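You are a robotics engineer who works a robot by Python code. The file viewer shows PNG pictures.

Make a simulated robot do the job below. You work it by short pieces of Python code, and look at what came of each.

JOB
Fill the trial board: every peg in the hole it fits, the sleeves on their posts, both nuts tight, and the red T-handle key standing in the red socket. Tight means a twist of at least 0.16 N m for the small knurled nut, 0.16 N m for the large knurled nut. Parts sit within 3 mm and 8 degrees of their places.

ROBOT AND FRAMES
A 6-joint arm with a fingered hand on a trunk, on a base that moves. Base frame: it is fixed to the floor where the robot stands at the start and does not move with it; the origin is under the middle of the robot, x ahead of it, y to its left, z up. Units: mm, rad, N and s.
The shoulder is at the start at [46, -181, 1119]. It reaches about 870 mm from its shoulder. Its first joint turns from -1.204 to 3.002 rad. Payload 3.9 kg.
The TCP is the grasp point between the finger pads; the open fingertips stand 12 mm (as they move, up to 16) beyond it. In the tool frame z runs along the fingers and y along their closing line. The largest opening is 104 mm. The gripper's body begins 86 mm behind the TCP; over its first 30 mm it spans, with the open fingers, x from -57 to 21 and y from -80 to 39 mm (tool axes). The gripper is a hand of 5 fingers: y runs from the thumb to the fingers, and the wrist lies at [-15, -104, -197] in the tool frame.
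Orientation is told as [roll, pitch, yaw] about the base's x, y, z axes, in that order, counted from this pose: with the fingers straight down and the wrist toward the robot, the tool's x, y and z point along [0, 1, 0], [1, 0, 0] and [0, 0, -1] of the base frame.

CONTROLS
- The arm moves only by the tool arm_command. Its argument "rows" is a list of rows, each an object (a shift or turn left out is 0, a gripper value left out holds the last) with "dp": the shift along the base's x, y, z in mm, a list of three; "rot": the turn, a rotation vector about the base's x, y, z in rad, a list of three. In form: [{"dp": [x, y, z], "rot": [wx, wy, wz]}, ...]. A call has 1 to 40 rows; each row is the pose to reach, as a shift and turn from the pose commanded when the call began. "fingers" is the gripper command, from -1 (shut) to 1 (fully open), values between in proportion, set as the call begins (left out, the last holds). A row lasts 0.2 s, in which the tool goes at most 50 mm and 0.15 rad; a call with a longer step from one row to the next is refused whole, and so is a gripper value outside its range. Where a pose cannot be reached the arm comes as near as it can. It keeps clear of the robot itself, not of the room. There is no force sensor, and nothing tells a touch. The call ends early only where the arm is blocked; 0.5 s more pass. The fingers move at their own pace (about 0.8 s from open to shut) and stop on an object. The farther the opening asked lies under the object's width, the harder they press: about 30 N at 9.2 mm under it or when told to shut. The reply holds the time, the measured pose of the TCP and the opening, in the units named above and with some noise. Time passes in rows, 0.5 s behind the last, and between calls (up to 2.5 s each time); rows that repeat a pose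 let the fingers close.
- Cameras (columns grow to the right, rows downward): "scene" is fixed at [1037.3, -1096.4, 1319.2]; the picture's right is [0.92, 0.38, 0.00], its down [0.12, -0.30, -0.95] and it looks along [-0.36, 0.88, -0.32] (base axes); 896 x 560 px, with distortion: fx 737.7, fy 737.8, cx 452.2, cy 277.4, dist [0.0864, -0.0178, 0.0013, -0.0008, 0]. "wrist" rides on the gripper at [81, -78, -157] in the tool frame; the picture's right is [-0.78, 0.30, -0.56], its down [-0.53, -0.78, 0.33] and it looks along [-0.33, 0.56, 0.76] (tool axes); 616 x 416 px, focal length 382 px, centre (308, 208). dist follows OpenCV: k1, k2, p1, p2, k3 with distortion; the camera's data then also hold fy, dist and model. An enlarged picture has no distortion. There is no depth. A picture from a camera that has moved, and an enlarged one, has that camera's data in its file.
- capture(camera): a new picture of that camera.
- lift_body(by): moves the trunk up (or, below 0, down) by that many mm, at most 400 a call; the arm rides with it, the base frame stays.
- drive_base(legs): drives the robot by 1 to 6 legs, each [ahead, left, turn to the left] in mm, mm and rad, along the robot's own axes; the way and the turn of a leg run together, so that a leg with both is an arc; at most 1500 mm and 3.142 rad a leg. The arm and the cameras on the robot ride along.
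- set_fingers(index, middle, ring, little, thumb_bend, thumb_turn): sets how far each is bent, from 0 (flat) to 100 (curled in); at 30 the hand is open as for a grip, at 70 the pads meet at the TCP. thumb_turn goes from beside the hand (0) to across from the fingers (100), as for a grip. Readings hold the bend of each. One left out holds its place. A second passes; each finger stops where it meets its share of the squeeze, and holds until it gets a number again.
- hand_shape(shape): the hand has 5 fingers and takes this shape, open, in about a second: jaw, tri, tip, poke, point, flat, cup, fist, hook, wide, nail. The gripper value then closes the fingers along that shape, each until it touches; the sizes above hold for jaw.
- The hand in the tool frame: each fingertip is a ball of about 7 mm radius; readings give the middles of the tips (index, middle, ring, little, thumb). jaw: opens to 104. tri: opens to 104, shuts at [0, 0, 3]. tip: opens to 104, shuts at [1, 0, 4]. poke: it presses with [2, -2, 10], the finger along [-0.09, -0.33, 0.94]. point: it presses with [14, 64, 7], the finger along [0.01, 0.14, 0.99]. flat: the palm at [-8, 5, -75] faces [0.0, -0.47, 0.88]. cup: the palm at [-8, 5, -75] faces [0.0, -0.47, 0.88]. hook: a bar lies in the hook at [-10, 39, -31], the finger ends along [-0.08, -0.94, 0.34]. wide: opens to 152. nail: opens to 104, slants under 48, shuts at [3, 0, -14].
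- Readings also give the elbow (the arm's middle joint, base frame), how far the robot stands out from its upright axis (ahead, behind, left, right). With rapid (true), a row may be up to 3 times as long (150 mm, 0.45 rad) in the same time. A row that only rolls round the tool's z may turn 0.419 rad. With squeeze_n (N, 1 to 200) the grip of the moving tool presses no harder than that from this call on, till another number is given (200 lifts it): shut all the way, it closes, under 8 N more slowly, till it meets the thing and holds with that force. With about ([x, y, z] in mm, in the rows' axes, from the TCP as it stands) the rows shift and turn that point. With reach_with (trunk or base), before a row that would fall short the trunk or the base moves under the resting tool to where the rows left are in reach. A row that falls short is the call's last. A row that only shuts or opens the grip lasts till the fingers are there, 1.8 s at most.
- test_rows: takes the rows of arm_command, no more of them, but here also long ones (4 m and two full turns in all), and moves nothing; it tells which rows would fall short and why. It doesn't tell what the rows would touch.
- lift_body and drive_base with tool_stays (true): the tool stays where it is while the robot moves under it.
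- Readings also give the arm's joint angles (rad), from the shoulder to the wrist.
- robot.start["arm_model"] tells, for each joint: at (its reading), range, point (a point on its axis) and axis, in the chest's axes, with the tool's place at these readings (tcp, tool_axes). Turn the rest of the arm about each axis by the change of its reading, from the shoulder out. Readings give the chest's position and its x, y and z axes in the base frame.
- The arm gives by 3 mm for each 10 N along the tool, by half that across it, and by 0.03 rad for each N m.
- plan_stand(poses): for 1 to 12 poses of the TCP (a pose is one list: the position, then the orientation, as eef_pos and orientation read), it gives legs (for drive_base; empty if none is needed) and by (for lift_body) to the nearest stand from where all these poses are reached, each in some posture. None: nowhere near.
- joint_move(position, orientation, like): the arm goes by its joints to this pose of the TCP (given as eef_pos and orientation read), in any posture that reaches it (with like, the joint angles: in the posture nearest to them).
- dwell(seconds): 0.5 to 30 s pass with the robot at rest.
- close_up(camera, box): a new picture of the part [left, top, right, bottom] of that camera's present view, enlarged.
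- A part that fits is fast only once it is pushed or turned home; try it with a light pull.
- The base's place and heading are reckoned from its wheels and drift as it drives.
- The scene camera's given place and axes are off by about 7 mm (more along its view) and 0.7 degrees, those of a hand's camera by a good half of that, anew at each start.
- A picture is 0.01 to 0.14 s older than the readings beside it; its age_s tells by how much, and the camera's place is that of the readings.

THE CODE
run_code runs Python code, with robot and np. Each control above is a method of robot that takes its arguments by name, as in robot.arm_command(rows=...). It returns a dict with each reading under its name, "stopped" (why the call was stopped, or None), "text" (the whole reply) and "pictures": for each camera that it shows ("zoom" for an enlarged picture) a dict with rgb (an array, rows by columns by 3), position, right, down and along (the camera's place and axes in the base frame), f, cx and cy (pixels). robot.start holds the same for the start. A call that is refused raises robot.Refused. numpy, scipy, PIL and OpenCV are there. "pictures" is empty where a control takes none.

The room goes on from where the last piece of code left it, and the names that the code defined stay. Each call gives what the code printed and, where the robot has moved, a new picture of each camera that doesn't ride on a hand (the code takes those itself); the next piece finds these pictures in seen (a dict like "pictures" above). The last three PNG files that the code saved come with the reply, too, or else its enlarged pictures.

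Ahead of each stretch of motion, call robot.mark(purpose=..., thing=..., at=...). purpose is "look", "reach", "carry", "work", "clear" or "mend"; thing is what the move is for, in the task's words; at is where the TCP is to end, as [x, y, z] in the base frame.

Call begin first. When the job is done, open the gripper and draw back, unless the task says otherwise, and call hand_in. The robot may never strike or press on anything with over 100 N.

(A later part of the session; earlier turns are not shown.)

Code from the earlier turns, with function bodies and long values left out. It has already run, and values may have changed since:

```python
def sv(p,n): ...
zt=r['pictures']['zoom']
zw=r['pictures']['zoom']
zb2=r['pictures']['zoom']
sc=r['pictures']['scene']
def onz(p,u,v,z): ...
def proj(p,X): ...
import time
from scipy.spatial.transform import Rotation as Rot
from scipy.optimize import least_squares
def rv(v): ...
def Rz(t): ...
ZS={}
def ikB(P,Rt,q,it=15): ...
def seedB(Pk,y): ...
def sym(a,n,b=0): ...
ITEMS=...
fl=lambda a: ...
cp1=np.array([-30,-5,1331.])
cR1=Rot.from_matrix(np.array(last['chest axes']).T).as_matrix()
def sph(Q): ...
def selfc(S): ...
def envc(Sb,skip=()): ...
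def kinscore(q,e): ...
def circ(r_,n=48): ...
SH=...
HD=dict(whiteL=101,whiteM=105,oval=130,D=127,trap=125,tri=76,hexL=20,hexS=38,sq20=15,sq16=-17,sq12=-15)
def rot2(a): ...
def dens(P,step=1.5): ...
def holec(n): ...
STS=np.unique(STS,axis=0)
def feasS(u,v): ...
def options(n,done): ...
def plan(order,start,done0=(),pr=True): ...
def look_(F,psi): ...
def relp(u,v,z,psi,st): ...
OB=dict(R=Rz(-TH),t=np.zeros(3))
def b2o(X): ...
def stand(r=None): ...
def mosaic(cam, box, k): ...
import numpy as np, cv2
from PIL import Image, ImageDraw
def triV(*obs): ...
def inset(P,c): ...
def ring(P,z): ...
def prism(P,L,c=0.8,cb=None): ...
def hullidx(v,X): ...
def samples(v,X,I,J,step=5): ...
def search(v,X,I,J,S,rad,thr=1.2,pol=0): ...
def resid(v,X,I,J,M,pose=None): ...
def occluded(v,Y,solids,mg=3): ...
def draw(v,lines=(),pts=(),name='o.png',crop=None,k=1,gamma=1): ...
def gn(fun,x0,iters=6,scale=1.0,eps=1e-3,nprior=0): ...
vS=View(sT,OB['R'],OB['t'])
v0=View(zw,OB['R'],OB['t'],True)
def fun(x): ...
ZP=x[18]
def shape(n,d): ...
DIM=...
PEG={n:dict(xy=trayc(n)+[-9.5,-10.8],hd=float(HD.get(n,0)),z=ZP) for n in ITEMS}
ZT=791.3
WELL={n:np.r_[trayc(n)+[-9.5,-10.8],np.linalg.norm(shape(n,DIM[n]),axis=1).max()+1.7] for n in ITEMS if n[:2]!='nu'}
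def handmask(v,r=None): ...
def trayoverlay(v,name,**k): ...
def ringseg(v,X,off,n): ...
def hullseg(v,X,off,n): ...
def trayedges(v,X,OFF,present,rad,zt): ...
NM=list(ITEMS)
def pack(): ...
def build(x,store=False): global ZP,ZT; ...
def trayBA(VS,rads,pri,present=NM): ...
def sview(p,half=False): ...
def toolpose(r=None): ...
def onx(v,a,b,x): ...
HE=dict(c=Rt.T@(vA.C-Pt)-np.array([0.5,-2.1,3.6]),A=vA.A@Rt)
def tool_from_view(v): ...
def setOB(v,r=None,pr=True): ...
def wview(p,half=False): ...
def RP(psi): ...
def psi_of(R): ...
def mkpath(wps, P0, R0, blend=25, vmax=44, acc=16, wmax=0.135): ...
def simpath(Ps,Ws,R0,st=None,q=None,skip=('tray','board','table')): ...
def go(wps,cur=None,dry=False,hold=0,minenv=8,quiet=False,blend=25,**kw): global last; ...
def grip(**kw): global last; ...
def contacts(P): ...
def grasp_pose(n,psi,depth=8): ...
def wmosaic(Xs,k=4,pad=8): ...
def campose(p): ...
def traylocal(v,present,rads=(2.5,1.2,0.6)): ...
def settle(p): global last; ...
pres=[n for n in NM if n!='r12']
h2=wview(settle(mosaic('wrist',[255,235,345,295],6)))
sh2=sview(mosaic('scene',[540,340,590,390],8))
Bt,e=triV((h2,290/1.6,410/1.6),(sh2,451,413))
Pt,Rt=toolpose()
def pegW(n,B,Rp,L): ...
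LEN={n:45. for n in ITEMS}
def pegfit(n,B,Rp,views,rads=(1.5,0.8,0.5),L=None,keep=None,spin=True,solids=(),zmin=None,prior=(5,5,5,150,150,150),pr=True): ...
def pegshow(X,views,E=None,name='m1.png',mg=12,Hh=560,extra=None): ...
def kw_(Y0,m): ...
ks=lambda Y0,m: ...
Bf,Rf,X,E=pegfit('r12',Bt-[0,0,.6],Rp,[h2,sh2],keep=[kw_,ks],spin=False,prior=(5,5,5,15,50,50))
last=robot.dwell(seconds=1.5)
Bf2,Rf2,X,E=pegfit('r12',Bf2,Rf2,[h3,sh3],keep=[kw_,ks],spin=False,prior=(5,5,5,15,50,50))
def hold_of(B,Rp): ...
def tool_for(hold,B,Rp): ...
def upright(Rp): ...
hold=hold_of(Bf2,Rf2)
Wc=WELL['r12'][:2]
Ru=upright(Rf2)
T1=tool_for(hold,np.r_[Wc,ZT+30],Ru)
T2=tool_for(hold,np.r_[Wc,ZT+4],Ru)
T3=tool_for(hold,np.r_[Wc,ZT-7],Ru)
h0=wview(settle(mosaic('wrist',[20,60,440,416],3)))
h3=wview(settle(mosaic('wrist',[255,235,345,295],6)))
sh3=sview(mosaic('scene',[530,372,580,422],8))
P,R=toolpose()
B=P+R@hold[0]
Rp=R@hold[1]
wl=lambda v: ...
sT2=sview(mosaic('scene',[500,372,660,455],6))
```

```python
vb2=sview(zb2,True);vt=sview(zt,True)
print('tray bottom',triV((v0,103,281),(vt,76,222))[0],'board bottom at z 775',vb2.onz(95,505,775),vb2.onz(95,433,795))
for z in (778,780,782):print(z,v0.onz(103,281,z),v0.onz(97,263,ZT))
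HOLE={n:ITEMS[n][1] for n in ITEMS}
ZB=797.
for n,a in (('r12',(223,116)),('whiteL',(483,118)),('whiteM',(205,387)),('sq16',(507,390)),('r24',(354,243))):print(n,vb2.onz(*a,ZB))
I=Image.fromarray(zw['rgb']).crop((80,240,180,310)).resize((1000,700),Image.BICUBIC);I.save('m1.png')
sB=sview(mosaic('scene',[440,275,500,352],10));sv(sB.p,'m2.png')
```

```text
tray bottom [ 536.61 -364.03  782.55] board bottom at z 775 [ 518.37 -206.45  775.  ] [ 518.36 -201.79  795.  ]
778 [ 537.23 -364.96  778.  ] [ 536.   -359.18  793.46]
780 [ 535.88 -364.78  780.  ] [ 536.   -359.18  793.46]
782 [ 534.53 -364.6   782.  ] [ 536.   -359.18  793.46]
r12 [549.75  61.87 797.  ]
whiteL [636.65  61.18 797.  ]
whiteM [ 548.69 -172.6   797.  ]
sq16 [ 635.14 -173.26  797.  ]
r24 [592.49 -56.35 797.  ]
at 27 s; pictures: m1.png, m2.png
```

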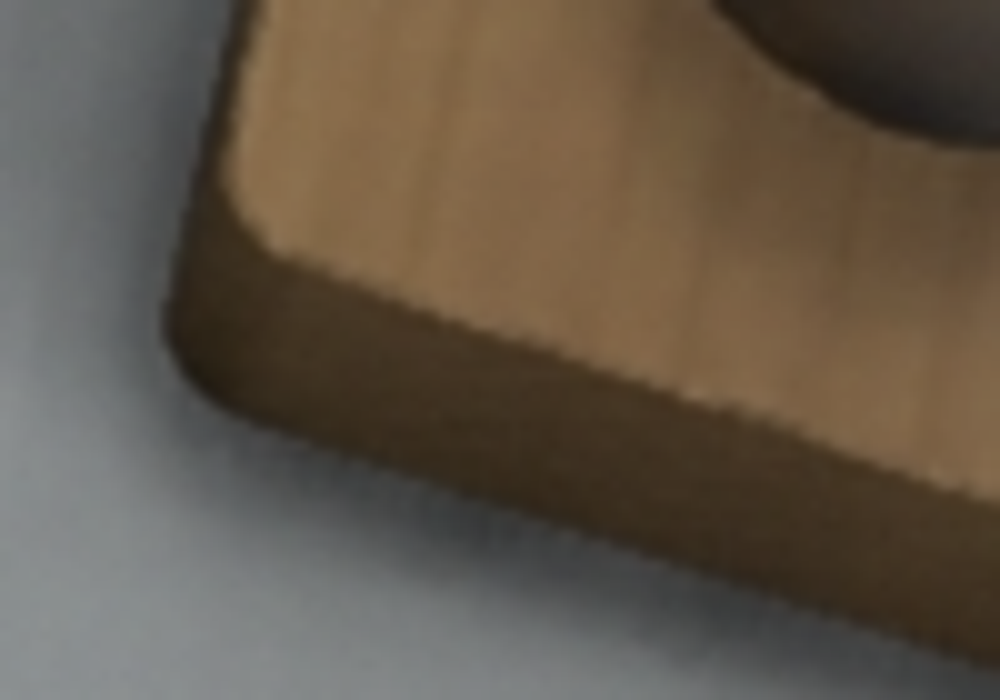

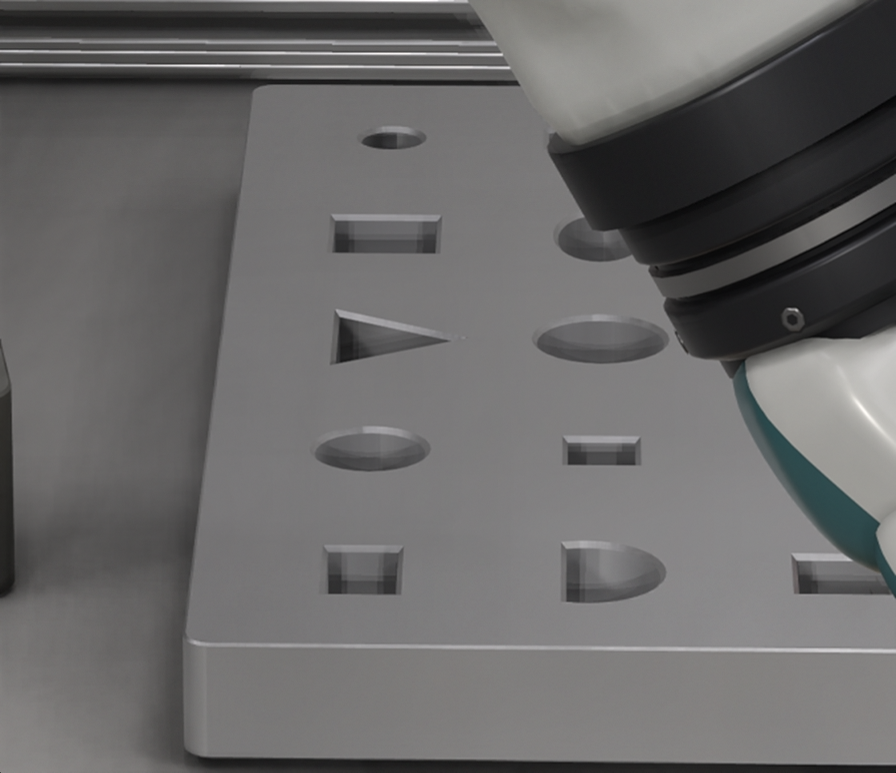

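```python
def sray(a,b):
    p=dict(sc);p['position']=vS.C;p['right'],p['down'],p['along']=vS.A;return p
scb=sray(0,0);ZTAB=780.
print('post',[onz(scb,u/2,v/2,ZTAB) for u,v in [(660,970),(698,972),(818,562),(1270,568)]])
vp=sview(ZS['p'],True);print('post foot',vp.onz(226,411,ZTAB),vp.onz(343,411,ZTAB),'rail top',vp.onz(360,258,ZTAB+30))
print('edge',[onz(scb,u/2,v/2,ZTAB) for u,v in [(550,1118),(700,745),(778,542)]])
print('rack',[onz(scb,u,v,ZTAB) for u,v in [(705,449),(780,452),(634,308),(684,366)]])
vk=sview(ZS['k'],True);hb=vk.onz(383,515,ZTAB);print('holder front',hb)
def vplane(v,a,b,y):
    o,d=v.ray(a,b);return o+d*(y-o[1])/d[1]
print('key',[vplane(vk,a,b,hb[1]+13) for a,b in ((379,407),(369,200),(362,88))])
b0=vb2.onz(95,505,ZTAB);print(b0,vplane(vb2,95,433,b0[1]))
ZB=800.5
for n,a in (('r12',(223,116)),('whiteL',(483,118)),('whiteM',(205,387)),('sq16',(507,390)),('stud',(681,388))):print(n,vb2.onz(*a,ZB))
robot.mark(purpose='clear',thing='small round peg',at=fl(b2o([715,-500,880])))
go([(np.array([678,-474,868.]),RP(-32)),(np.array([725,-500,880.]),RP(-42))])
last=robot.hand_shape(shape='tip');print(last['text'])
```

```text
post [array([ 396.8 , -618.62,  780.  ]), array([ 420.48, -620.44,  780.  ]), array([424.57, 159.87, 780.  ]), array([922.41, 147.2 , 780.  ])]
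post foot [ 392.67 -593.6   780.  ] [ 418.86 -592.98  780.  ] rail top [ 421.76 -578.07  810.  ]
edge [array([ 364.52, -750.5 ,  780.  ]), array([ 369.26, -306.17,  780.  ]), array([371.5 , 231.59, 780.  ])]
rack [array([ 878.54, -523.19,  780.  ]), array([ 973.01, -525.75,  780.  ]), array([890.85,  -0.82, 780.  ]), array([ 918.6 , -268.44,  780.  ])]
holder front [ 465.98 -148.6   780.  ]
key [array([ 464.27, -135.6 ,  819.18]), array([ 462.33, -135.6 ,  902.32]), array([ 460.73, -135.6 ,  945.97])]
[ 518.91 -217.58  780.  ] [ 519.12 -217.58  801.8 ]
r12 [549.93  51.92 800.5 ]
whiteL [636.23  51.23 800.5 ]
whiteM [ 548.88 -180.96  800.5 ]
sq16 [ 634.74 -181.61  800.5 ]
stud [ 684.21 -179.25  800.5 ]
5 rows {'err': np.float64(0.0), 'env': 72, 'near': {}, 'bellows': 130, 'smin': 57, 'lim': np.float64(0.81), 'q': array([ 0.46,  0.69,  0.  ,  0.84,  0.16, -0.95,  0.82])} every row is in reach
t 29.0 tool [ 726.87 -499.3   878.37] psi -41.96 err [ 1.87  0.7  -1.63] open 0.1
t: 29.9
eef_pos: [859.0, -204.2, 881.4]
orientation: [-0.005, -0.001, -0.367]
opening: 92.1
shape: tip
bend: [33.0, 92.0, 96.0, 99.0, 32.0, 98.0]
fingertips: [[2.6, 55.7, 2.9], [-9.2, -5.5, -45.4], [-25.2, -6.9, -56.6], [-36.8, -7.9, -65.3], [0.0, -52.2, 4.1]]
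joint angles: [0.421, 0.705, 0.0, 0.902, 0.164, -0.979, 0.84]
elbow: [443.7, -198.6, 1110.4]
trunk travel left (down, up): [-434.0, 23.0]
robot x, y, heading: [75.3, 6.7, 0.718]
stands out: [488.0, 324.0, 284.0, 734.0]
chest position: [58.5, -13.7, 1330.4]
chest axes: [[0.7536, 0.6573, -0.0027], [-0.6573, 0.7536, 0.0041], [0.0047, -0.0013, 1.0]]
at 30 s; pictures: scene
```

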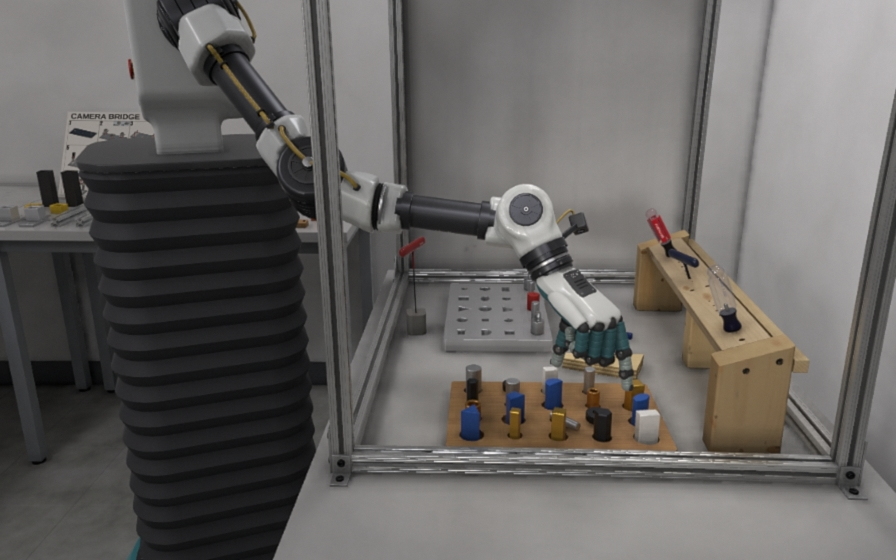

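```python
t0=time.time()
BOX=dict(table=([365,-2000,700],[1200,260,780]),rail=([392,-594,780],[424,192,811]),postR=([392,-595,780],[424,-561,1750]),postL=([393,158,780],[429,192,1750]),side=([400,165,780],[1100,200,1750]),
  key=([441,-180,780],[482,-92,954]),rack=([872,-527,780],[1010,100,935]),tools=([880,-430,930],[1000,20,1030]),tray=([536,-550,780],[838,-359,833]),board=([519,-218,780],[712,85,840]))
HU=[549.5,592.5,635.5,685];HV=[51.5,-6.7,-65,-123.2,-181.3]
def trayc(n): return PEG[n]['xy']
for n in ITEMS: SH[n]=shape(n,DIM[n]);HD[n]=PEG[n]['hd']
posts=np.vstack([dens(circ(12.5)+[HU[3],v]) for v in (HV[0],HV[2],HV[4])]+[dens(circ(7)+[HU[3],v]) for v in (HV[1],HV[3])])
def fingerclear(n,c,psi,hd,obs,extra=5):
    P=SH[n]@rot2(hd-psi).T;y1,y0=P[:,0].max()+extra,P[:,0].min()-extra
    F=np.array([(y1+7,1.5,7.5),(y1+14,1.5,7.5),(y1+21,1.5,8),(y0-8,0,8.5),(y0-11,0,9)])
    X=F[:,:2]@rot2(psi).T+c
    return (np.linalg.norm(X[:,None]-obs[None],axis=2)-F[:,2:]).min() if len(obs) else 99
def rnd(L): return [(round(a),round(b)) for a,b in L]
for n,L_ in dict(hexL=sym(HD['hexL'],60),hexS=sym(HD['hexS'],60),whiteL=sym(HD['whiteL'],180)+sym(HD['whiteL']-90,180,90),whiteM=sym(HD['whiteM'],180)+sym(HD['whiteM']-90,180,90),sq20=sym(HD['sq20'],90),sq16=sym(HD['sq16'],90),sq12=sym(HD['sq12'],90),oval=sym(HD['oval'],180)).items(): ITEMS[n]=ITEMS[n][:2]+(rnd(L_),)
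cur=stand();STS=np.unique(np.vstack([STS,cur.round()]),axis=0)
dS=np.maximum(np.linalg.norm(STS[:,None,:2]-STS[None,:,:2],axis=2)/250,np.abs(STS[:,None,2]-STS[None,:,2])/35);CM=np.where(dS>0,1+dS,0)
FP={n:feasS(*trayc(n)) for n in ITEMS};FQ={n:feasS(*holec(n)) for n in ITEMS}
print(cur)
ORDER=['hexL','sq20','oval','r16','tri','r24','r20','sq12','hexS','whiteM','sq16','slS','slL','nutS','nutL']
PL,_=plan(ORDER,cur,done0=['r12'])
print(time.time()-t0)
```

```text
[ 70.34 -22.31  20.21]
('hexL', [105.0, -80.0, 30.0], -48, 31, 18, [75.0, -50.0, 30.0], 120, 25, 22)
('sq20', [135.0, -80.0, 30.0], 14, 13, 16, [105.0, 70.0, 40.0], 0, 18, 38)
('oval', [135.0, -50.0, 30.0], -52, 25, 5, [75.0, 40.0, 40.0], 0, 26, 2)
('r16', [75.0, -20.0, 20.0], -15, 28, 16, [75.0, -20.0, 20.0], 90, 26, 29)
('tri', [135.0, 40.0, 10.0], -104, 33, -7, [45.0, 190.0, 20.0], -60, 17, 15)
('r24', [45.0, 190.0, 20.0], -60, 17, 8, [45.0, 190.0, 20.0], -60, 26, 16)
('r20', [75.0, 100.0, 20.0], -60, 32, 4, [75.0, 100.0, 20.0], 120, 25, 12)
('sq12', [135.0, -20.0, 10.0], -107, 25, 4, [45.0, 160.0, 20.0], -90, 26, 17)
('hexS', [75.0, -20.0, 10.0], 38, 30, 15, [75.0, -20.0, 10.0], 60, 15, 20)
('whiteM', [75.0, -20.0, 10.0], 12, 25, 26, [75.0, -20.0, 10.0], 90, 26, 6)
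('sq16', [135.0, -20.0, 10.0], -18, 33, 33, [135.0, -20.0, 10.0], 90, 26, 10)
('slS', [135.0, -20.0, 10.0], 0, 27, 11, [45.0, 10.0, 20.0], 45, 26, 20)
('slL', [45.0, 10.0, 20.0], -75, 30, 37, [45.0, 10.0, 20.0], -60, 17, 25)
('nutS', [45.0, 10.0, 20.0], 15, 26, 39, [75.0, -50.0, 30.0], 75, 26, 15)
('nutL', [75.0, -50.0, 30.0], -30, 28, 10, [75.0, -50.0, 30.0], 30, 26, 9)
44.088789981572646
8.088107347488403
at 30 s; pictures: none, as the robot has not moved
```

```python
def evB(poses,sts):
    # poses: (P,R) in bench frame, sts: stands ; returns score,q
    P=[];R=[];Y=[]
    for (p,r_),st in zip(poses,sts):
        a,_=relp(p[0],p[1],p[2]-OB['t'][2],0,st);P.append((a-cp1)@cR1);R.append(cR1.T@Rz(-np.radians(st[2]))@r_);Y.append(psi_of(r_)-st[2])
    P=np.array(P);Y=(np.array(Y)+180)%360-180;q,e,_,_=ikB(P,np.array(R),seedB(P,Y),20);S,_=sph(q);sts=np.array(sts,float)
    c,s_=np.cos(np.radians(sts[:,2:3])),np.sin(np.radians(sts[:,2:3]))
    Sb=np.stack([sts[:,0:1]+c*S[...,0]-s_*S[...,1],sts[:,1:2]+s_*S[...,0]+c*S[...,1],S[...,2]+OB['t'][2]],-1)
    return np.minimum.reduce([kinscore(q,e),selfc(S)+10,envc(Sb,('tray','board','table'))]),q
def ev(xy,psi,sts,zs=(825,890),dps=(-3,3),Rt=None):
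    ps=[(np.r_[xy,z],RP(psi+d) if Rt is None else Rz(np.radians(d))@Rt) for z in zs for d in dps];n=len(ps)
    sc_,q=evB(ps*len(sts),[st for st in sts for _ in range(n)]);return sc_.reshape(-1,n).min(1)
def best(xy,psi,frm=None,top=4,thr=25,**k):
    frm=stand() if frm is None else np.array(frm,float)
    sc_=ev(xy,psi,STS,**k);d=np.maximum(np.linalg.norm(STS[:,:2]-frm[:2],axis=1)/250,np.abs(STS[:,2]-frm[2])/35)
    o=np.argsort(d+np.maximum(thr-sc_,0)/6)[:top];print('psi',psi,'here',ev(xy,psi,[frm],**k).round(),[(STS[i].round().astype(int).tolist(),round(sc_[i])) for i in o])
for p in (-48,12): best(trayc('hexL'),p)
print(evB([(np.r_[trayc('hexL'),827],RP(-48))],[stand()]))
for p in (0,60,120): best(holec('hexL'),p)
```

```text
psi -48 here [-99.] [([135, -20, 20], 32), ([105, -80, 20], 32), ([105, -80, 30], 32), ([135, -50, 20], 43)]
psi 12 here [-99.] [([135, -170, 0], 24), ([135, -200, 0], 22), ([135, -110, 10], 19), ([135, -230, 0], 16)]
(array([-99.]), array([[ 0.66,  0.6 ,  0.  ,  0.43,  0.05, -0.74,  0.82]]))
psi 0 here [-109.] [([45, 100, 30], -3), ([45, 40, 40], -3), ([45, 70, 40], -3), ([75, 70, 40], -3)]
psi 60 here [-65.] [([45, 100, 30], 26), ([75, 100, 40], 31), ([45, 70, 40], 26), ([45, 100, 40], 35)]
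psi 120 here [20.] [([75, -20, 20], 24), ([45, 40, 30], 32), ([45, -20, 30], 26), ([45, 10, 30], 32)]
at 30 s; pictures: none, as the robot has not moved
```

```python
t0=time.time()
ic=np.argmin(np.abs(STS-cur).sum(1))
rest=[n for n in ITEMS if n not in('r12',) and n[:2] not in ('sl','nu')]
OP={n:options(n,['r12']) for n in rest}
cov=[]
for k in range(len(STS)):
    cov.append({})
for n in rest:
    lp={};lq={}
    for pa,pb,f1,f2 in OP[n]:
        if pa not in lp: lp[pa]=look_(FP[n],pa)
        if pb not in lq: lq[pb]=look_(FQ[n],pb)
        m=np.minimum(lp[pa],lq[pb])
        for k in np.nonzero(m>14)[0]:
            if f1>3 and f2>3 and (n not in cov[k] or abs(pa-pb)<abs(cov[k][n][0]-cov[k][n][1])): cov[k][n]=(pa,pb,round(m[k]))
print('here',cov[ic])
for k in sorted(range(len(STS)),key=lambda k:-len(cov[k]))[:12]:print(STS[k],cov[k])
for n in rest: print(n,[(STS[k].astype(int).tolist(),cov[k][n]) for k in range(len(STS)) if n in cov[k]][:3])
```

```text
here {'r16': (0, 90, 14), 'r24': (-45, 105, 17), 'whiteM': (12, 90, 26), 'sq16': (-18, 90, 15)}
[  45. -110.   30.] {'r16': (15, 75, 17), 'r24': (-45, 105, 17), 'r20': (-45, 120, 24), 'whiteM': (12, 90, 22)}
[ 45. -80.  30.] {'r16': (0, 75, 18), 'r24': (-60, 105, 17), 'r20': (-60, 120, 26), 'whiteM': (12, 90, 25)}
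[ 70. -22.  20.] {'r16': (0, 90, 14), 'r24': (-45, 105, 17), 'whiteM': (12, 90, 26), 'sq16': (-18, 90, 15)}
[ 75. -80.  20.] {'r16': (15, 90, 20), 'r24': (-15, 105, 17), 'whiteM': (12, 90, 26), 'sq16': (-18, 90, 14)}
[ 75. -50.  20.] {'r16': (-15, 90, 22), 'r24': (-30, 105, 15), 'whiteM': (12, 90, 26), 'sq16': (-18, 90, 20)}
[ 75. -20.  20.] {'r16': (0, 90, 14), 'r24': (-45, 105, 17), 'whiteM': (12, 90, 26), 'sq16': (-18, 90, 15)}
[  45. -290.   40.] {'r16': (-30, 45, 19), 'r24': (-15, 105, 17), 'r20': (-45, 120, 15)}
[  45. -260.   40.] {'r16': (-30, 60, 17), 'r24': (-15, 105, 16), 'r20': (-60, 120, 26)}
[  45. -230.   40.] {'r16': (-30, 75, 25), 'r24': (-30, 105, 17), 'r20': (-60, 120, 26)}
[  45. -200.   30.] {'r16': (30, 75, 16), 'r24': (0, 105, 17), 'r20': (-30, 120, 22)}
[  45. -200.   40.] {'r16': (-30, 60, 15), 'r24': (-45, 105, 17), 'r20': (-60, 120, 17)}
[  45. -170.   30.] {'r16': (30, 75, 15), 'r24': (-15, 105, 17), 'r20': (-30, 120, 22)}
hexL []
whiteL []
sq20 []
oval []
r16 [([45, -320, 50], (-60, 60, 25)), ([45, -290, 40], (-30, 45, 19)), ([45, -290, 50], (-60, 60, 19))]
tri []
r24 [([45, -320, 50], (-45, 105, 17)), ([45, -290, 40], (-15, 105, 17)), ([45, -260, 40], (-15, 105, 16))]
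trap []
r20 [([45, -320, 40], (-45, 120, 25)), ([45, -290, 30], (-15, 120, 15)), ([45, -290, 40], (-45, 120, 15))]
sq12 []
hexS [([45, -110, 20], (-22, 60, 15)), ([45, -80, 20], (-22, 60, 15)), ([45, -50, 10], (38, 60, 15))]
whiteM [([45, -230, 30], (12, 90, 16)), ([45, -140, 20], (12, 90, 26)), ([45, -110, 20], (12, 90, 26))]
D []
sq16 [([45, -140, 20], (-18, 90, 17)), ([70, -22, 20], (-18, 90, 15)), ([75, -140, 10], (-18, 90, 20))]
at 30 s; pictures: none, as the robot has not moved
```

```python
def fv(o): return float(np.clip(o/52-1,-1,1))
TIP=dict(ix=1.5,tx=0.0,ri=6.8,rt=7.5,z=3.7,y0=0.0)
def grasp_pose(n,psi,depth=8,dx=0):
    g=PEG[n];R=RP(psi);P=(shape(n,DIM[n])@rot2(g['hd']).T)@R[:2,:2];D=dens(P,0.2)
    def cy(x_,r_,sg):
        m=np.abs(D[:,0]-x_)<r_;return sg*((sg*D[m,1]+np.sqrt(r_**2-(D[m,0]-x_)**2)).max()-r_)
    y1,y0=cy(-dx,6.8,1),cy(-dx,7.5,-1)
    off=np.array([(TIP['ix']+TIP['tx'])/2+dx,-(y1+y0)/2+TIP['y0'],TIP['z']-depth])
    return np.r_[g['xy'],g['z']]-R@off,R,y1-y0
PRES=[n for n in NM if n!='r12']
def looktray(k=3):
    v=wview(settle(mosaic('wrist',[20,60,440,416],k)));traylocal(v,PRES,(3,1.5,.8,.5));setOB(v);return v
n='sq16';Pg_,Rg_,wd=grasp_pose(n,PEG[n]['hd']);print(Pg_,wd)
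robot.mark(purpose='reach',thing='16 mm square peg',at=fl(b2o(Pg_)))
go([(Pg_+[0,0,28],Rg_)],fingers=fv(wd+11),squeeze_n=10);print(last['fingertips'],last['bend'])
v=looktray();trayoverlay(v,'m1.png')
sH2=sview(mosaic('scene',[500,340,620,415],6));Pt,Rt=toolpose();ft=np.array(last['fingertips'])
for vv,nm,cr in ((v,'m2.png',(650,450,1000,900)),(sH2,'m3.png',None)):
    Ls=[]
    for i in (0,4):
        X=Pt+Rt@ft[i];c=circ(7*vv.ppm(X),40)+vv.pr(X);Ls.append((np.r_[c,c[:1]],'red'))
    draw(vv,Ls,name=nm,crop=cr,k=2 if cr else 1)
```

```text
[ 685.6  -521.19  827.09] 15.921184381039968
6 rows {'err': np.float64(0.0), 'env': 72, 'near': {}, 'bellows': 130, 'smin': 52, 'lim': np.float64(0.81), 'q': array([ 0.19,  0.84,  0.  ,  1.  ,  0.63, -0.75,  0.35])} every row is in reach
t 31.8 tool [ 684.19 -522.7   856.97] psi -18.47 err [-1.4  -1.51  1.88] open 30.1
[[-0.2, 18.8, 2.5], [-9.1, -4.2, -48.2], [-25.6, -5.9, -54.3], [-35.8, -8.1, -61.9], [0.5, -21.4, 2.4]] [61.0, 93.0, 95.0, 96.0, 58.0, 100.0]
tray fit n 719 med 0.34 in 0.86
tool [ 683.63 -522.3   856.61] shift [-1.62  1.26 -0.39] dyaw(mrad) -1.6 tilt vs reading [-2.74  2.9 ] tilt [-3.37 -1.28]
at 32 s; pictures: scene, m1.png, m2.png, m3.png
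```

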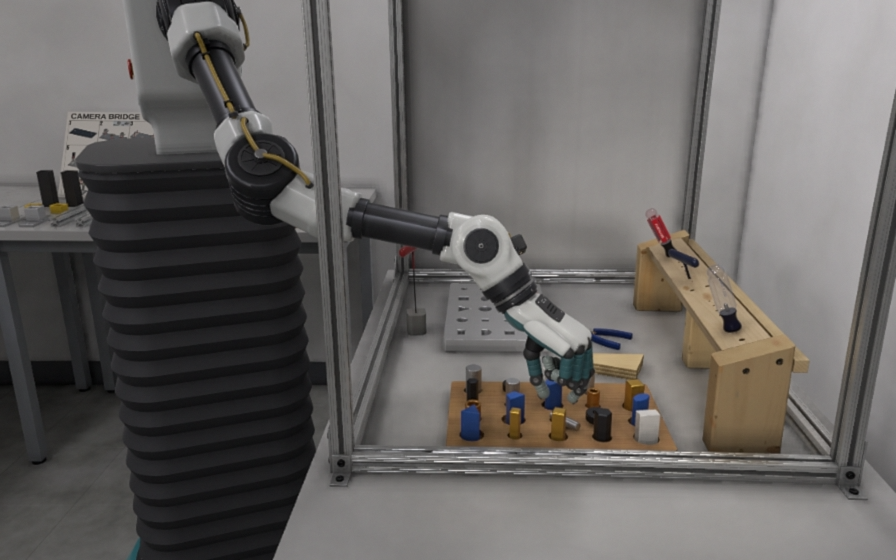

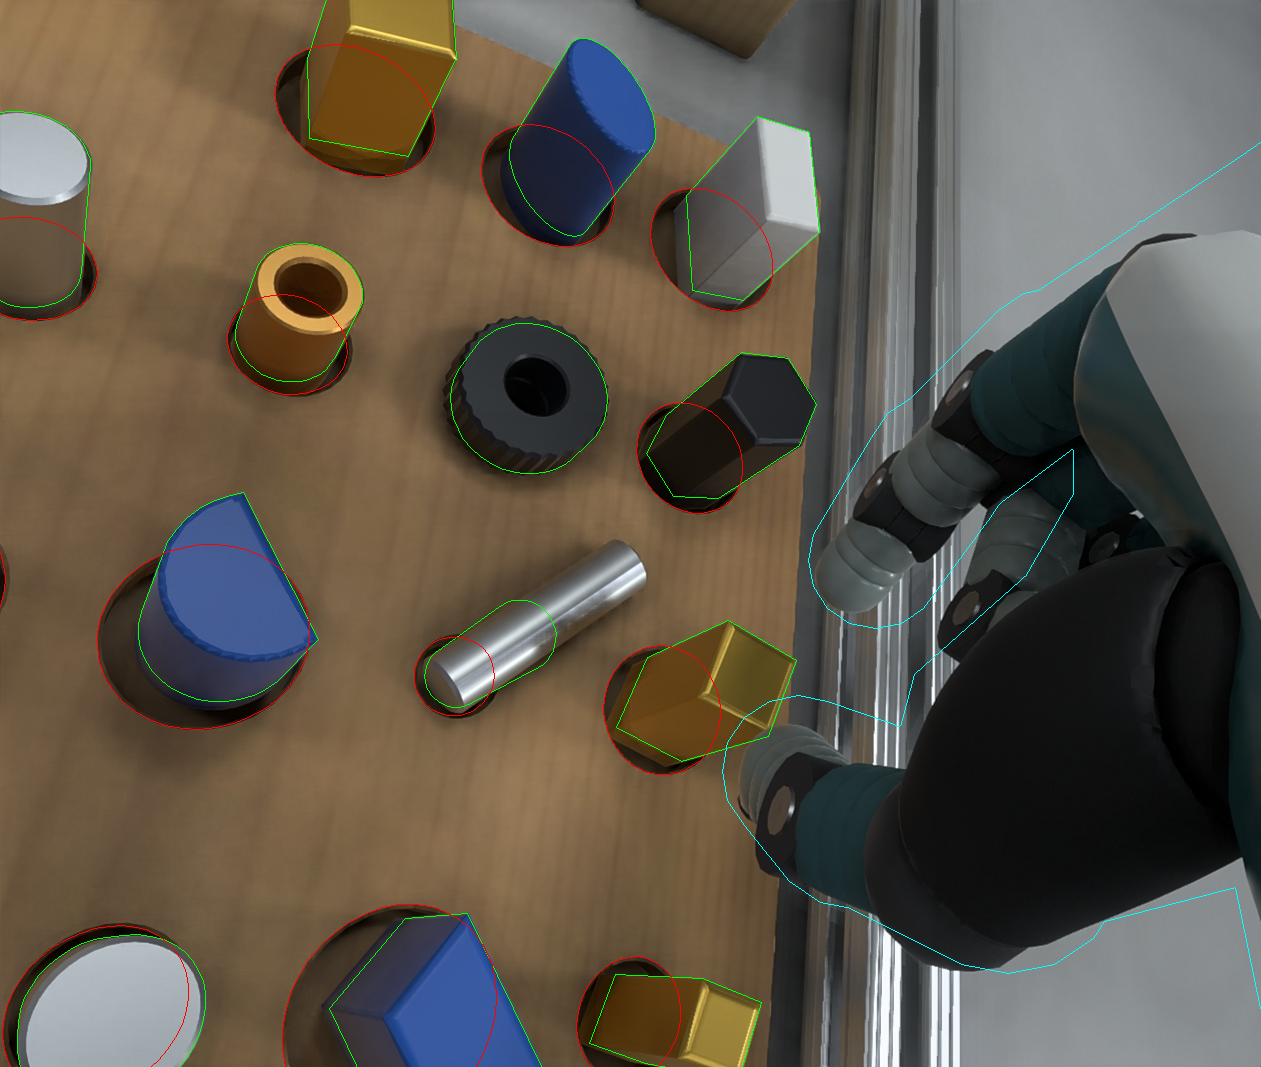

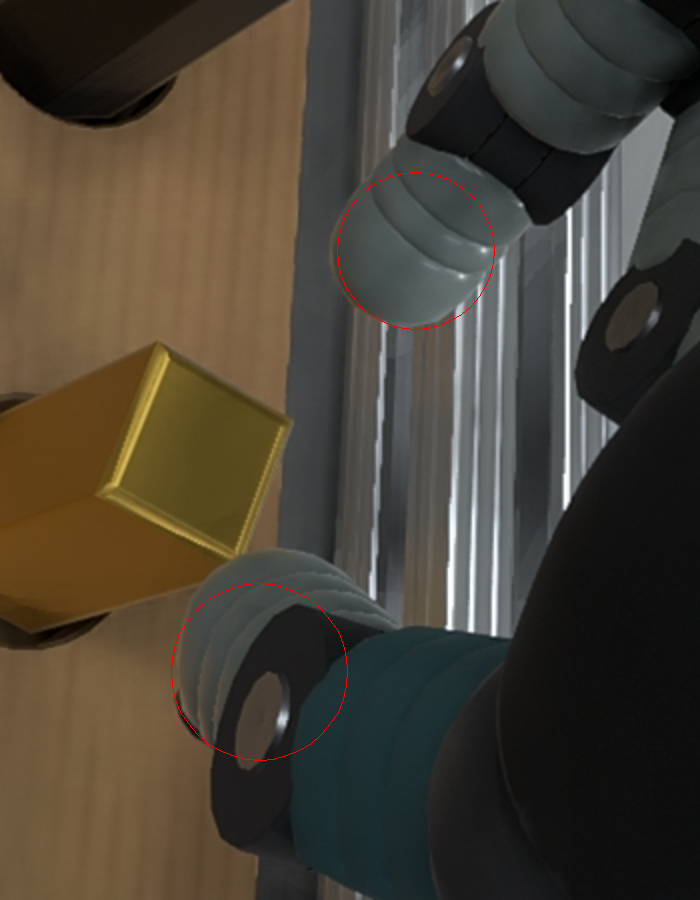

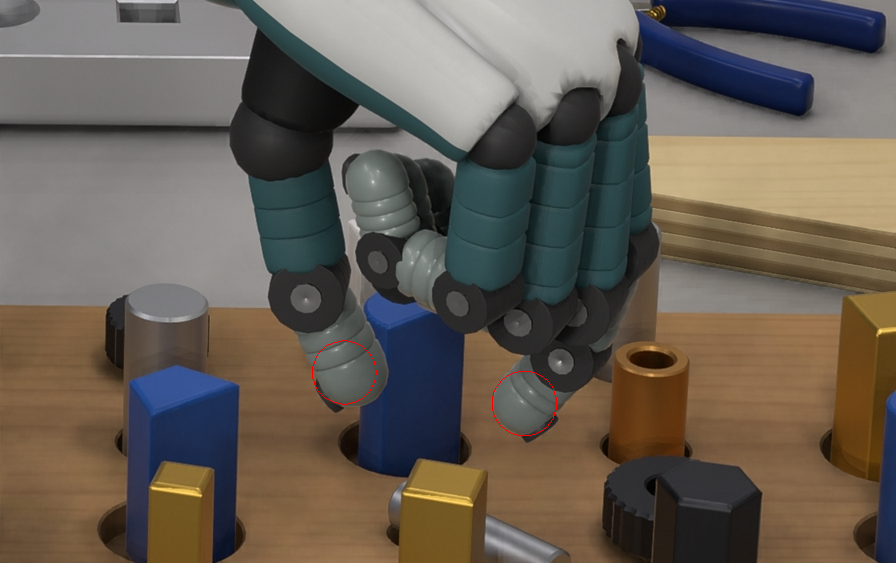

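```python
TIP.update(ix=0.3,tx=0.3,z=3.0,y0=0.0)
Pg_,Rg_,wd=grasp_pose(n,PEG[n]['hd'],depth=9)
go([(Pg_,Rg_,14)])
grip(fingers=-1,squeeze_n=10)
PRES.remove(n)
def inhand(n,B,Rp,v,sbox=None,**k):
    X=pegW(n,B,Rp,LEN[n]);P,R=toolpose()
    vw=wmos(X,5);vw.C,vw.A=v.C.copy(),v.A.copy();tightmask(vw)
    vs=smos(X,6);ztip=(R.T@(B-P))[2]-14
    B,Rp,X,E=pegfit(n,B,Rp,[vw,vs],keep=[None,lambda Y0,m:Y0[:,2]<ztip-3],spin=n[0]!='r' and n[:2] not in('sl','nu'),**k);return B,Rp,X,E,[vw,vs]
def wmos(Xs,k=5,pad=6):
    P,R=toolpose();C=P+R@HE['c'];Y=(np.array(Xs,float)-C)@(HE['A']@R.T).T;pp=np.c_[308+382.2*Y[:,0]/Y[:,2],208+382.2*Y[:,1]/Y[:,2]]
    b=[max(0,pp[:,0].min()-pad),max(0,pp[:,1].min()-pad),min(616,pp[:,0].max()+pad),min(416,pp[:,1].max()+pad)]
    return wview(settle(mosaic('wrist',b,k)))
def smos(Xs,k=6,pad=6):
    pp=proj(scb,np.array(Xs));return sview(mosaic('scene',[pp[:,0].min()-pad,pp[:,1].min()-pad,pp[:,0].max()+pad,pp[:,1].max()+pad],k))
def tightmask(v):
    r=v.p['reading'];P,R=tool_from_view(v);m=np.zeros((v.h,v.w),np.uint8);k=v.f/382.2
    tp=lambda a:np.array([(a[0]-308)*k+v.cx,(a[1]-208)*k+v.cy])
    cv2.fillPoly(m,[np.array([tp(a) for a in [(378,165),(400,134),(450,132),(620,250),(620,420),(445,420),(432,356),(340,385),(308,360),(316,300),(340,262),(378,238)]]).astype(np.int32)],1)
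    ft=np.array(r['fingertips'],float);ball=lambda c,rad:v.pr(P+R@c)+circ(rad*v.ppm(P+R@c),20)
    t=ft[4];ch=[(t,9),(t+[1,-4,-12],10.5),(t+[1,-8,-22],11.5),(t+[1,-12,-55],13)]
    for a,b in zip(ch[:-1],ch[1:]): cv2.fillConvexPoly(m,cv2.convexHull(np.vstack([ball(*a),ball(*b)]).astype(np.int32)),1)
    t=ft[0];ch=[(t,8),(t+[1,12,-13],9)]
    cv2.fillConvexPoly(m,cv2.convexHull(np.vstack([ball(*ch[0]),ball(*ch[1])]).astype(np.int32)),1)
    v.mask=m>0
v=looktray();B0=np.r_[PEG[n]['xy'],ZP-45];R0p=Rz(np.radians(PEG[n]['hd']))
B,Rp,X,E,VV=inhand(n,B0,R0p,v,zmin=ZT+4);pegshow(X,VV,E);print(B-B0,hold_of(B,Rp)[0])
```

```text
3 rows {'err': np.float64(0.0), 'env': 78, 'near': {}, 'bellows': 142, 'smin': 44, 'lim': np.float64(0.8), 'q': array([ 0.28,  0.78,  0.  ,  0.83,  0.62, -0.68,  0.24])} every row is in reach
t 32.9 tool [ 685.82 -518.3   825.08] psi -18.1 err [ 0.08  2.47 -0.31] open 26.1
t 35.2 open 14.1 [65.0, 100.0, 100.0, 100.0, 65.0, 100.0] [[1.6, 13.1, 3.7], [-8.3, -2.9, -58.3], [-0.1, -12.8, 2.6]] None
tray fit n 726 med 0.35 in 0.83
tool [ 685.22 -519.7   825.21] shift [ 0.08 -0.41  0.91] dyaw(mrad) 1.5 tilt vs reading [-0.95  2.26] tilt [-5.42  1.25]
peg [ 685.03 -519.71  785.91] axis [ 32.09 -16.22] hd -17.94 n [54, 19] med [0.06, 0.09] sd [ 0.11  0.19  0.28 10.3   5.95  4.09]
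[-0.8   0.77 -0.48] [-0.11 -0.03 39.3 ]
at 35 s; pictures: scene, m1.png
```

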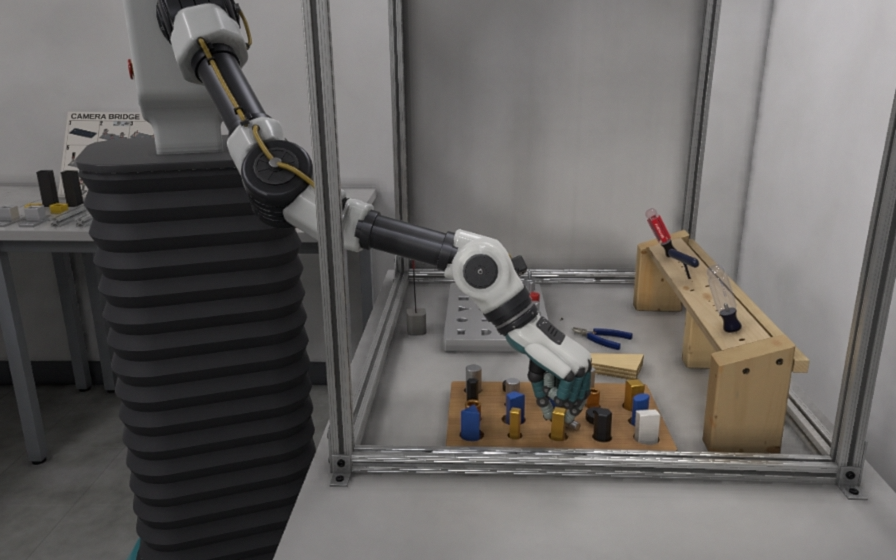

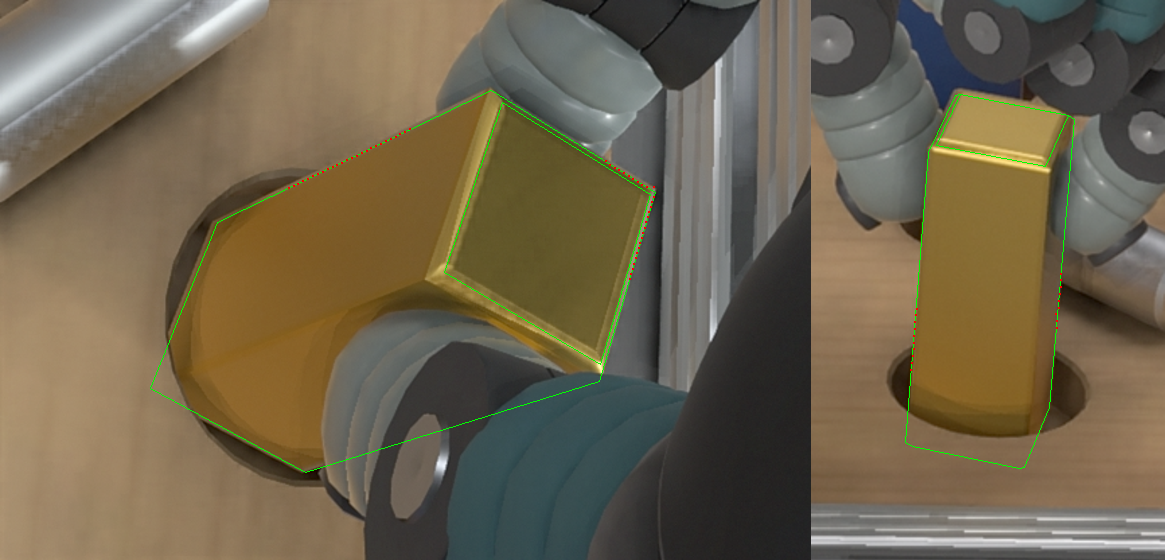

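```python
hold=hold_of(B,Rp);P,R=toolpose()
def carry_path(hold,P,R,Bt,Rpt,zc=890):
    Tt=tool_for(hold,Bt,Rpt)
    return [(P+[0,0,10],R,14),(np.r_[P[:2],zc],R),(np.r_[Tt[0][:2],zc],Tt[1]),Tt],Tt
def Rpeg(hd): return Rz(np.radians(hd))
wps,Tt=carry_path(hold,P,R,np.r_[holec(n),ZB+22],Rpeg(90))
robot.mark(purpose='carry',thing='16 mm square peg',at=fl(b2o(Tt[0]-[0,0,38])))
go(wps,hold=1)
vb=wview(settle(mosaic('wrist',[0,0,440,416],3)));sv(vb.p,'m1.png')
sb=sview(mosaic('scene',[435,265,565,360],6));sv(sb.p,'m2.png')
```

```text
20 rows {'err': np.float64(0.0), 'env': 58, 'near': {}, 'bellows': 90, 'smin': 48, 'lim': np.float64(0.44), 'q': array([ 0.43,  0.51,  0.  ,  1.24,  1.13, -1.55, -1.34])} every row is in reach
t 40.2 tool [ 635.3  -182.75  863.29] psi 89.82 err [ 0.09 -0.23  1.5 ] open 14.1
at 40 s; pictures: scene, m1.png, m2.png
```

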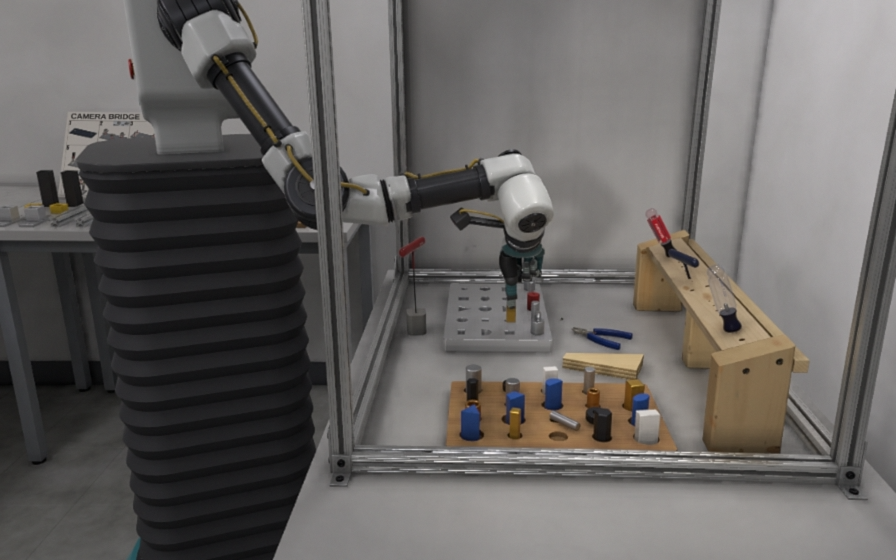

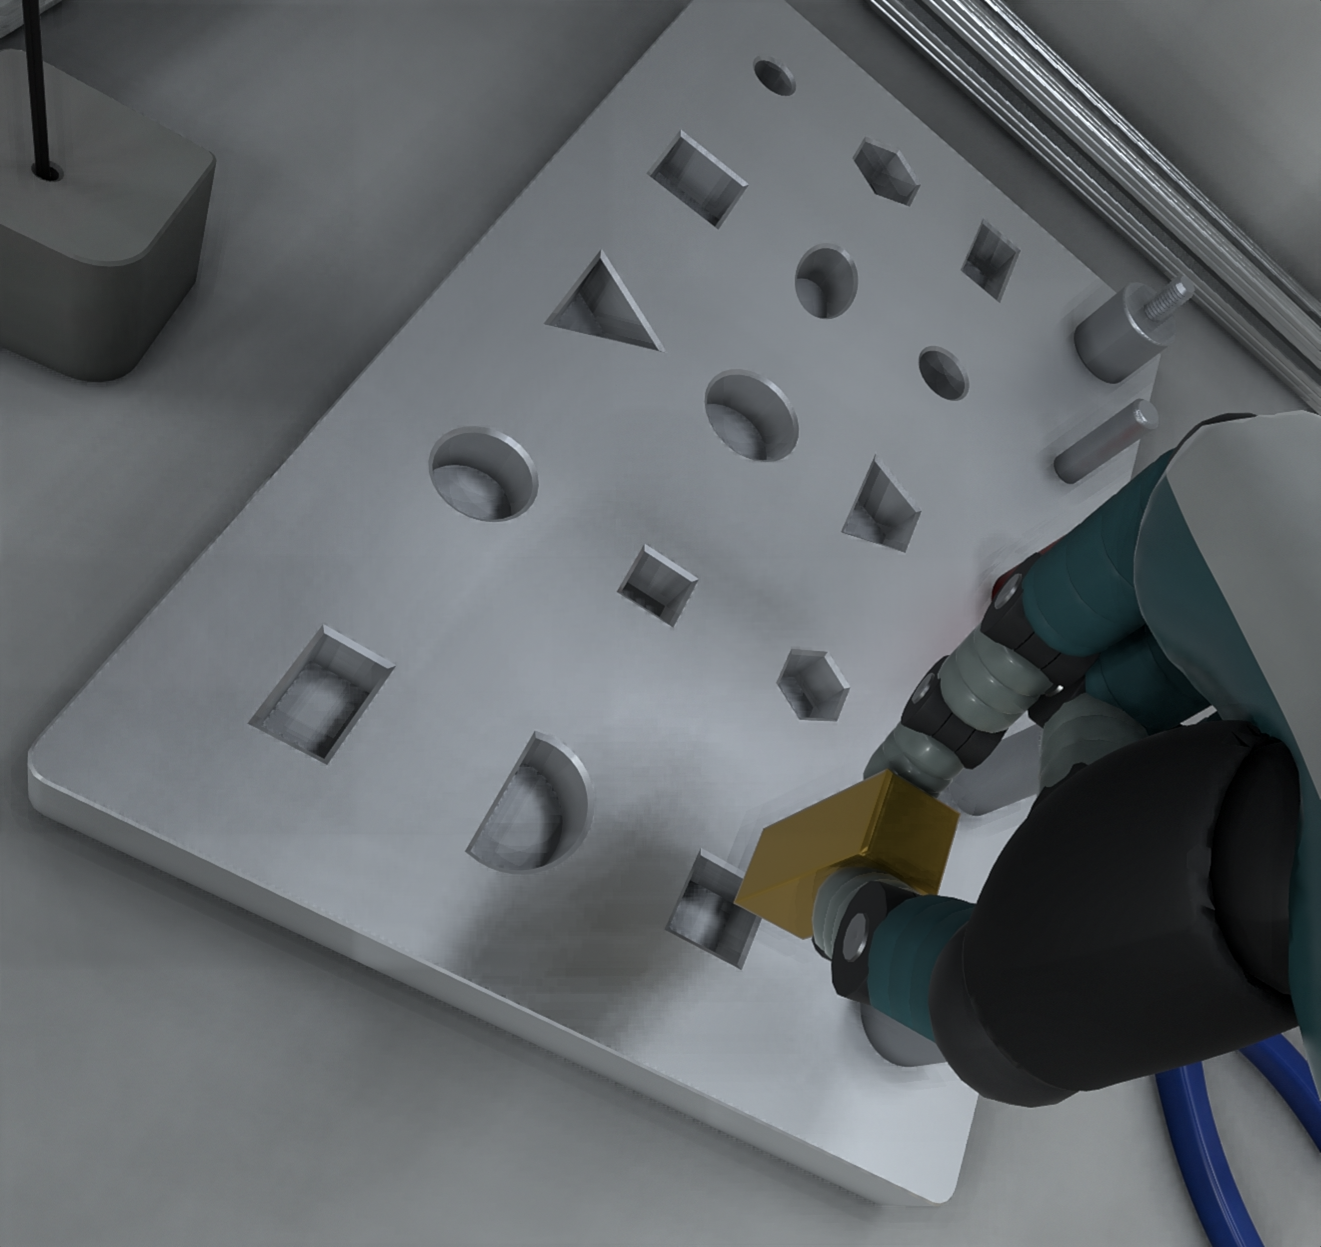

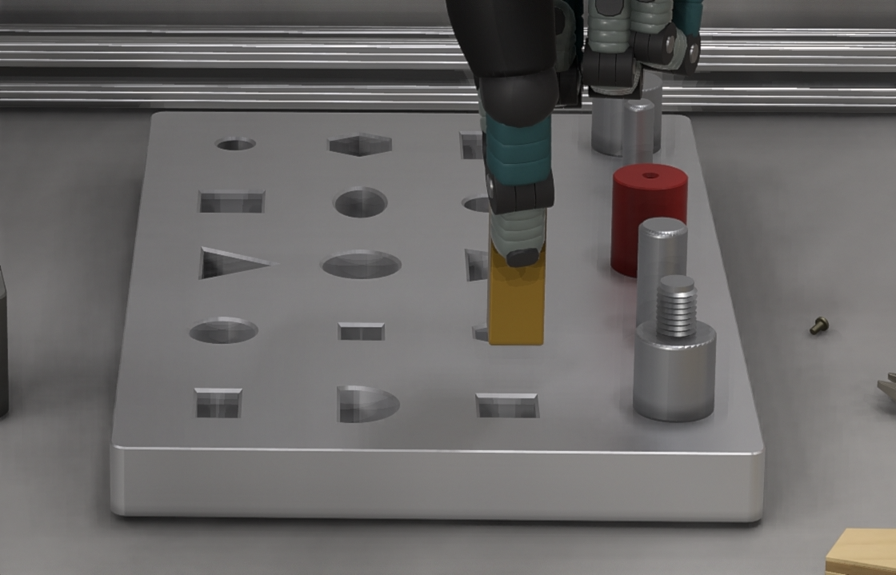

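```python
t0=time.time()
HN=[n_ for n_ in ITEMS if n_[:2] not in('sl','nu')]
DIM.update(r12=[6],r16=[8],r20=[10],r24=[12],whiteL=[14,27],whiteM=[12,20],sq20=[19.8],sq16=[16],sq12=[12],oval=[8,14],tri=[15])
for nm_,a,b in (('r12',(775,77),(235,143)),('whiteM',(322,692),(218,402)),('sq12',(658,585),(361,331)),('r24',(752,415),(361,264)),('hexL',(886,171),(360,144))): print(nm_,*triV((vb,*a),(sb,*b)))
vz=wview(settle(mosaic('wrist',[70,190,270,330],6)));sv(vz.p,'m1.png')
```

```text
r12 [547.34  54.93 799.45] [2.64, 2.64]
whiteM [ 545.98 -182.2   801.36] [3.1, 3.1]
sq12 [ 589.64 -122.32  799.72] [2.5, 2.5]
r24 [590.13 -62.48 798.94] [2.59, 2.59]
hexL [590.91  59.97 796.69] [2.69, 2.69]
at 40 s; pictures: m1.png
```

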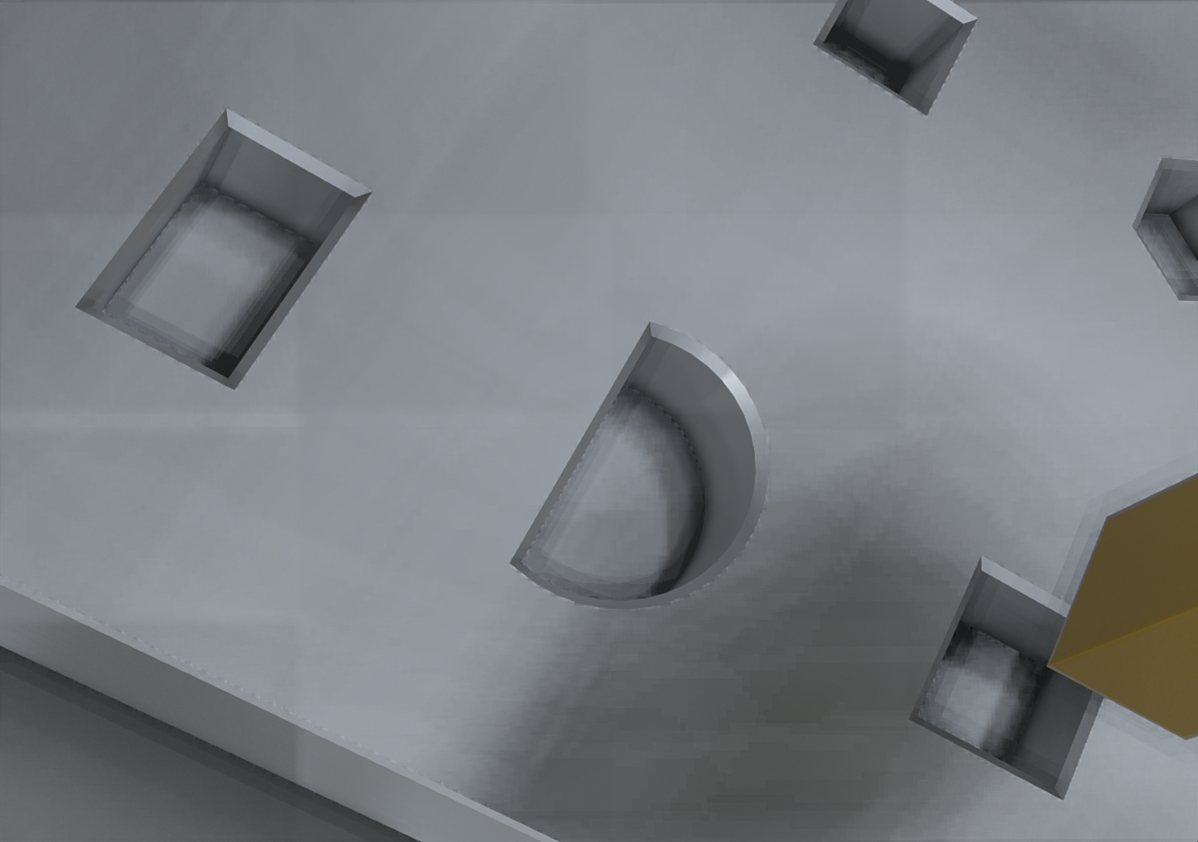

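```python
BD=dict(o=np.array([549.5,51.5]),z=800.5,th=0.,pu=43.,pv=58.3,dl={n_:1.3 for n_ in HN},off={n_:np.zeros(2) for n_ in HN},ch=1.0)
def hpos(n,B=None):
    B=B or BD;i,j=ITEMS[n][1];return B['o']+rot2(B['th'])@(np.array([i*B['pu'],-j*B['pv']])+B['off'][n])
def hring(n,B=None,inner=False):
    B=B or BD;P=inset(shape(n,DIM[n]),-(B['dl'][n]-inner*B['ch']));return ring(P@rot2(B['th']).T+hpos(n,B),B['z']-inner*B['ch'])
vb2.C,vb2.A=vS.C.copy(),vS.A.copy()
cor=[('whiteM',vb,[(327,764),(396,667),(324,626),(249,723)]),('whiteM',sb,[(241,417),(242,388),(194,388),(195,416)]),('sq20',vb,[(719,227),(748,184),(682,131),(648,174)]),('sq20',sb,[(263,213),(265,191),(198,191),(198,212)]),
 ('whiteL',vb,[(1000,300),(1020,251),(985,219),(961,267)]),('whiteL',vb2,[(508,133),(507,104),(457,104),(459,133)]),('sq16',vb,[(741,968),None,(701,849),(666,930)]),('sq16',sb,[(539,418),(539,393),(476,392),(477,417)])]
def setb(x):
    B=dict(BD);B.update(o=x[:2],z=x[2],th=x[3],pu=x[4],pv=x[5]);return B
def fun(x):
    B=setb(x[12:]);pw,ps=vb.pose(x[:6]),sb.pose(x[6:12]);r_=[]
    for n_,v_,pts in cor:
        X=hring(n_,B)
        for k,o in enumerate(pts):
            if o: r_+=list(v_.pr(X[k],pw if v_ is vb else ps)-o)
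    return np.r_[r_,x[:3]/2,x[3:6]/6,x[6:9]/2,x[9:12]/3]
sol=least_squares(fun,np.r_[np.zeros(12),BD['o'],BD['z'],0,BD['pu'],BD['pv']]);x=sol.x;print(x[:6],x[6:12],x[12:],sol.fun[:-12].std())
BD=setb(x[12:]);vb.C,vb.A=vb.pose(x[:6]);sb.C,sb.A=sb.pose(x[6:12]);vb2.C,vb2.A=sb.C.copy(),sb.A.copy()
def boardoverlay(v,name,holes=None,inner=True,**k):
    Ls=[]
    for n_ in holes or HN:
        for inn,c in ((False,'lime'),(True,'red'))[:1+inner]:
            X=hring(n_,inner=inn);Ls.append((v.pr(np.r_[X,X[:1]]),c))
    draw(v,Ls,name=name,**k)
boardoverlay(vb,'m1.png',inner=False);boardoverlay(vb2,'m2.png',inner=False,k=1.5)
```

```text
[ 1.11  3.8   0.78 -0.01  0.31  2.62] [-1.11 -3.8  -0.78  3.39  0.76  2.4 ] [544.89  56.92 801.9   -0.13  43.28  58.79] 0.9388568313610925
at 40 s; pictures: m1.png, m2.png
```

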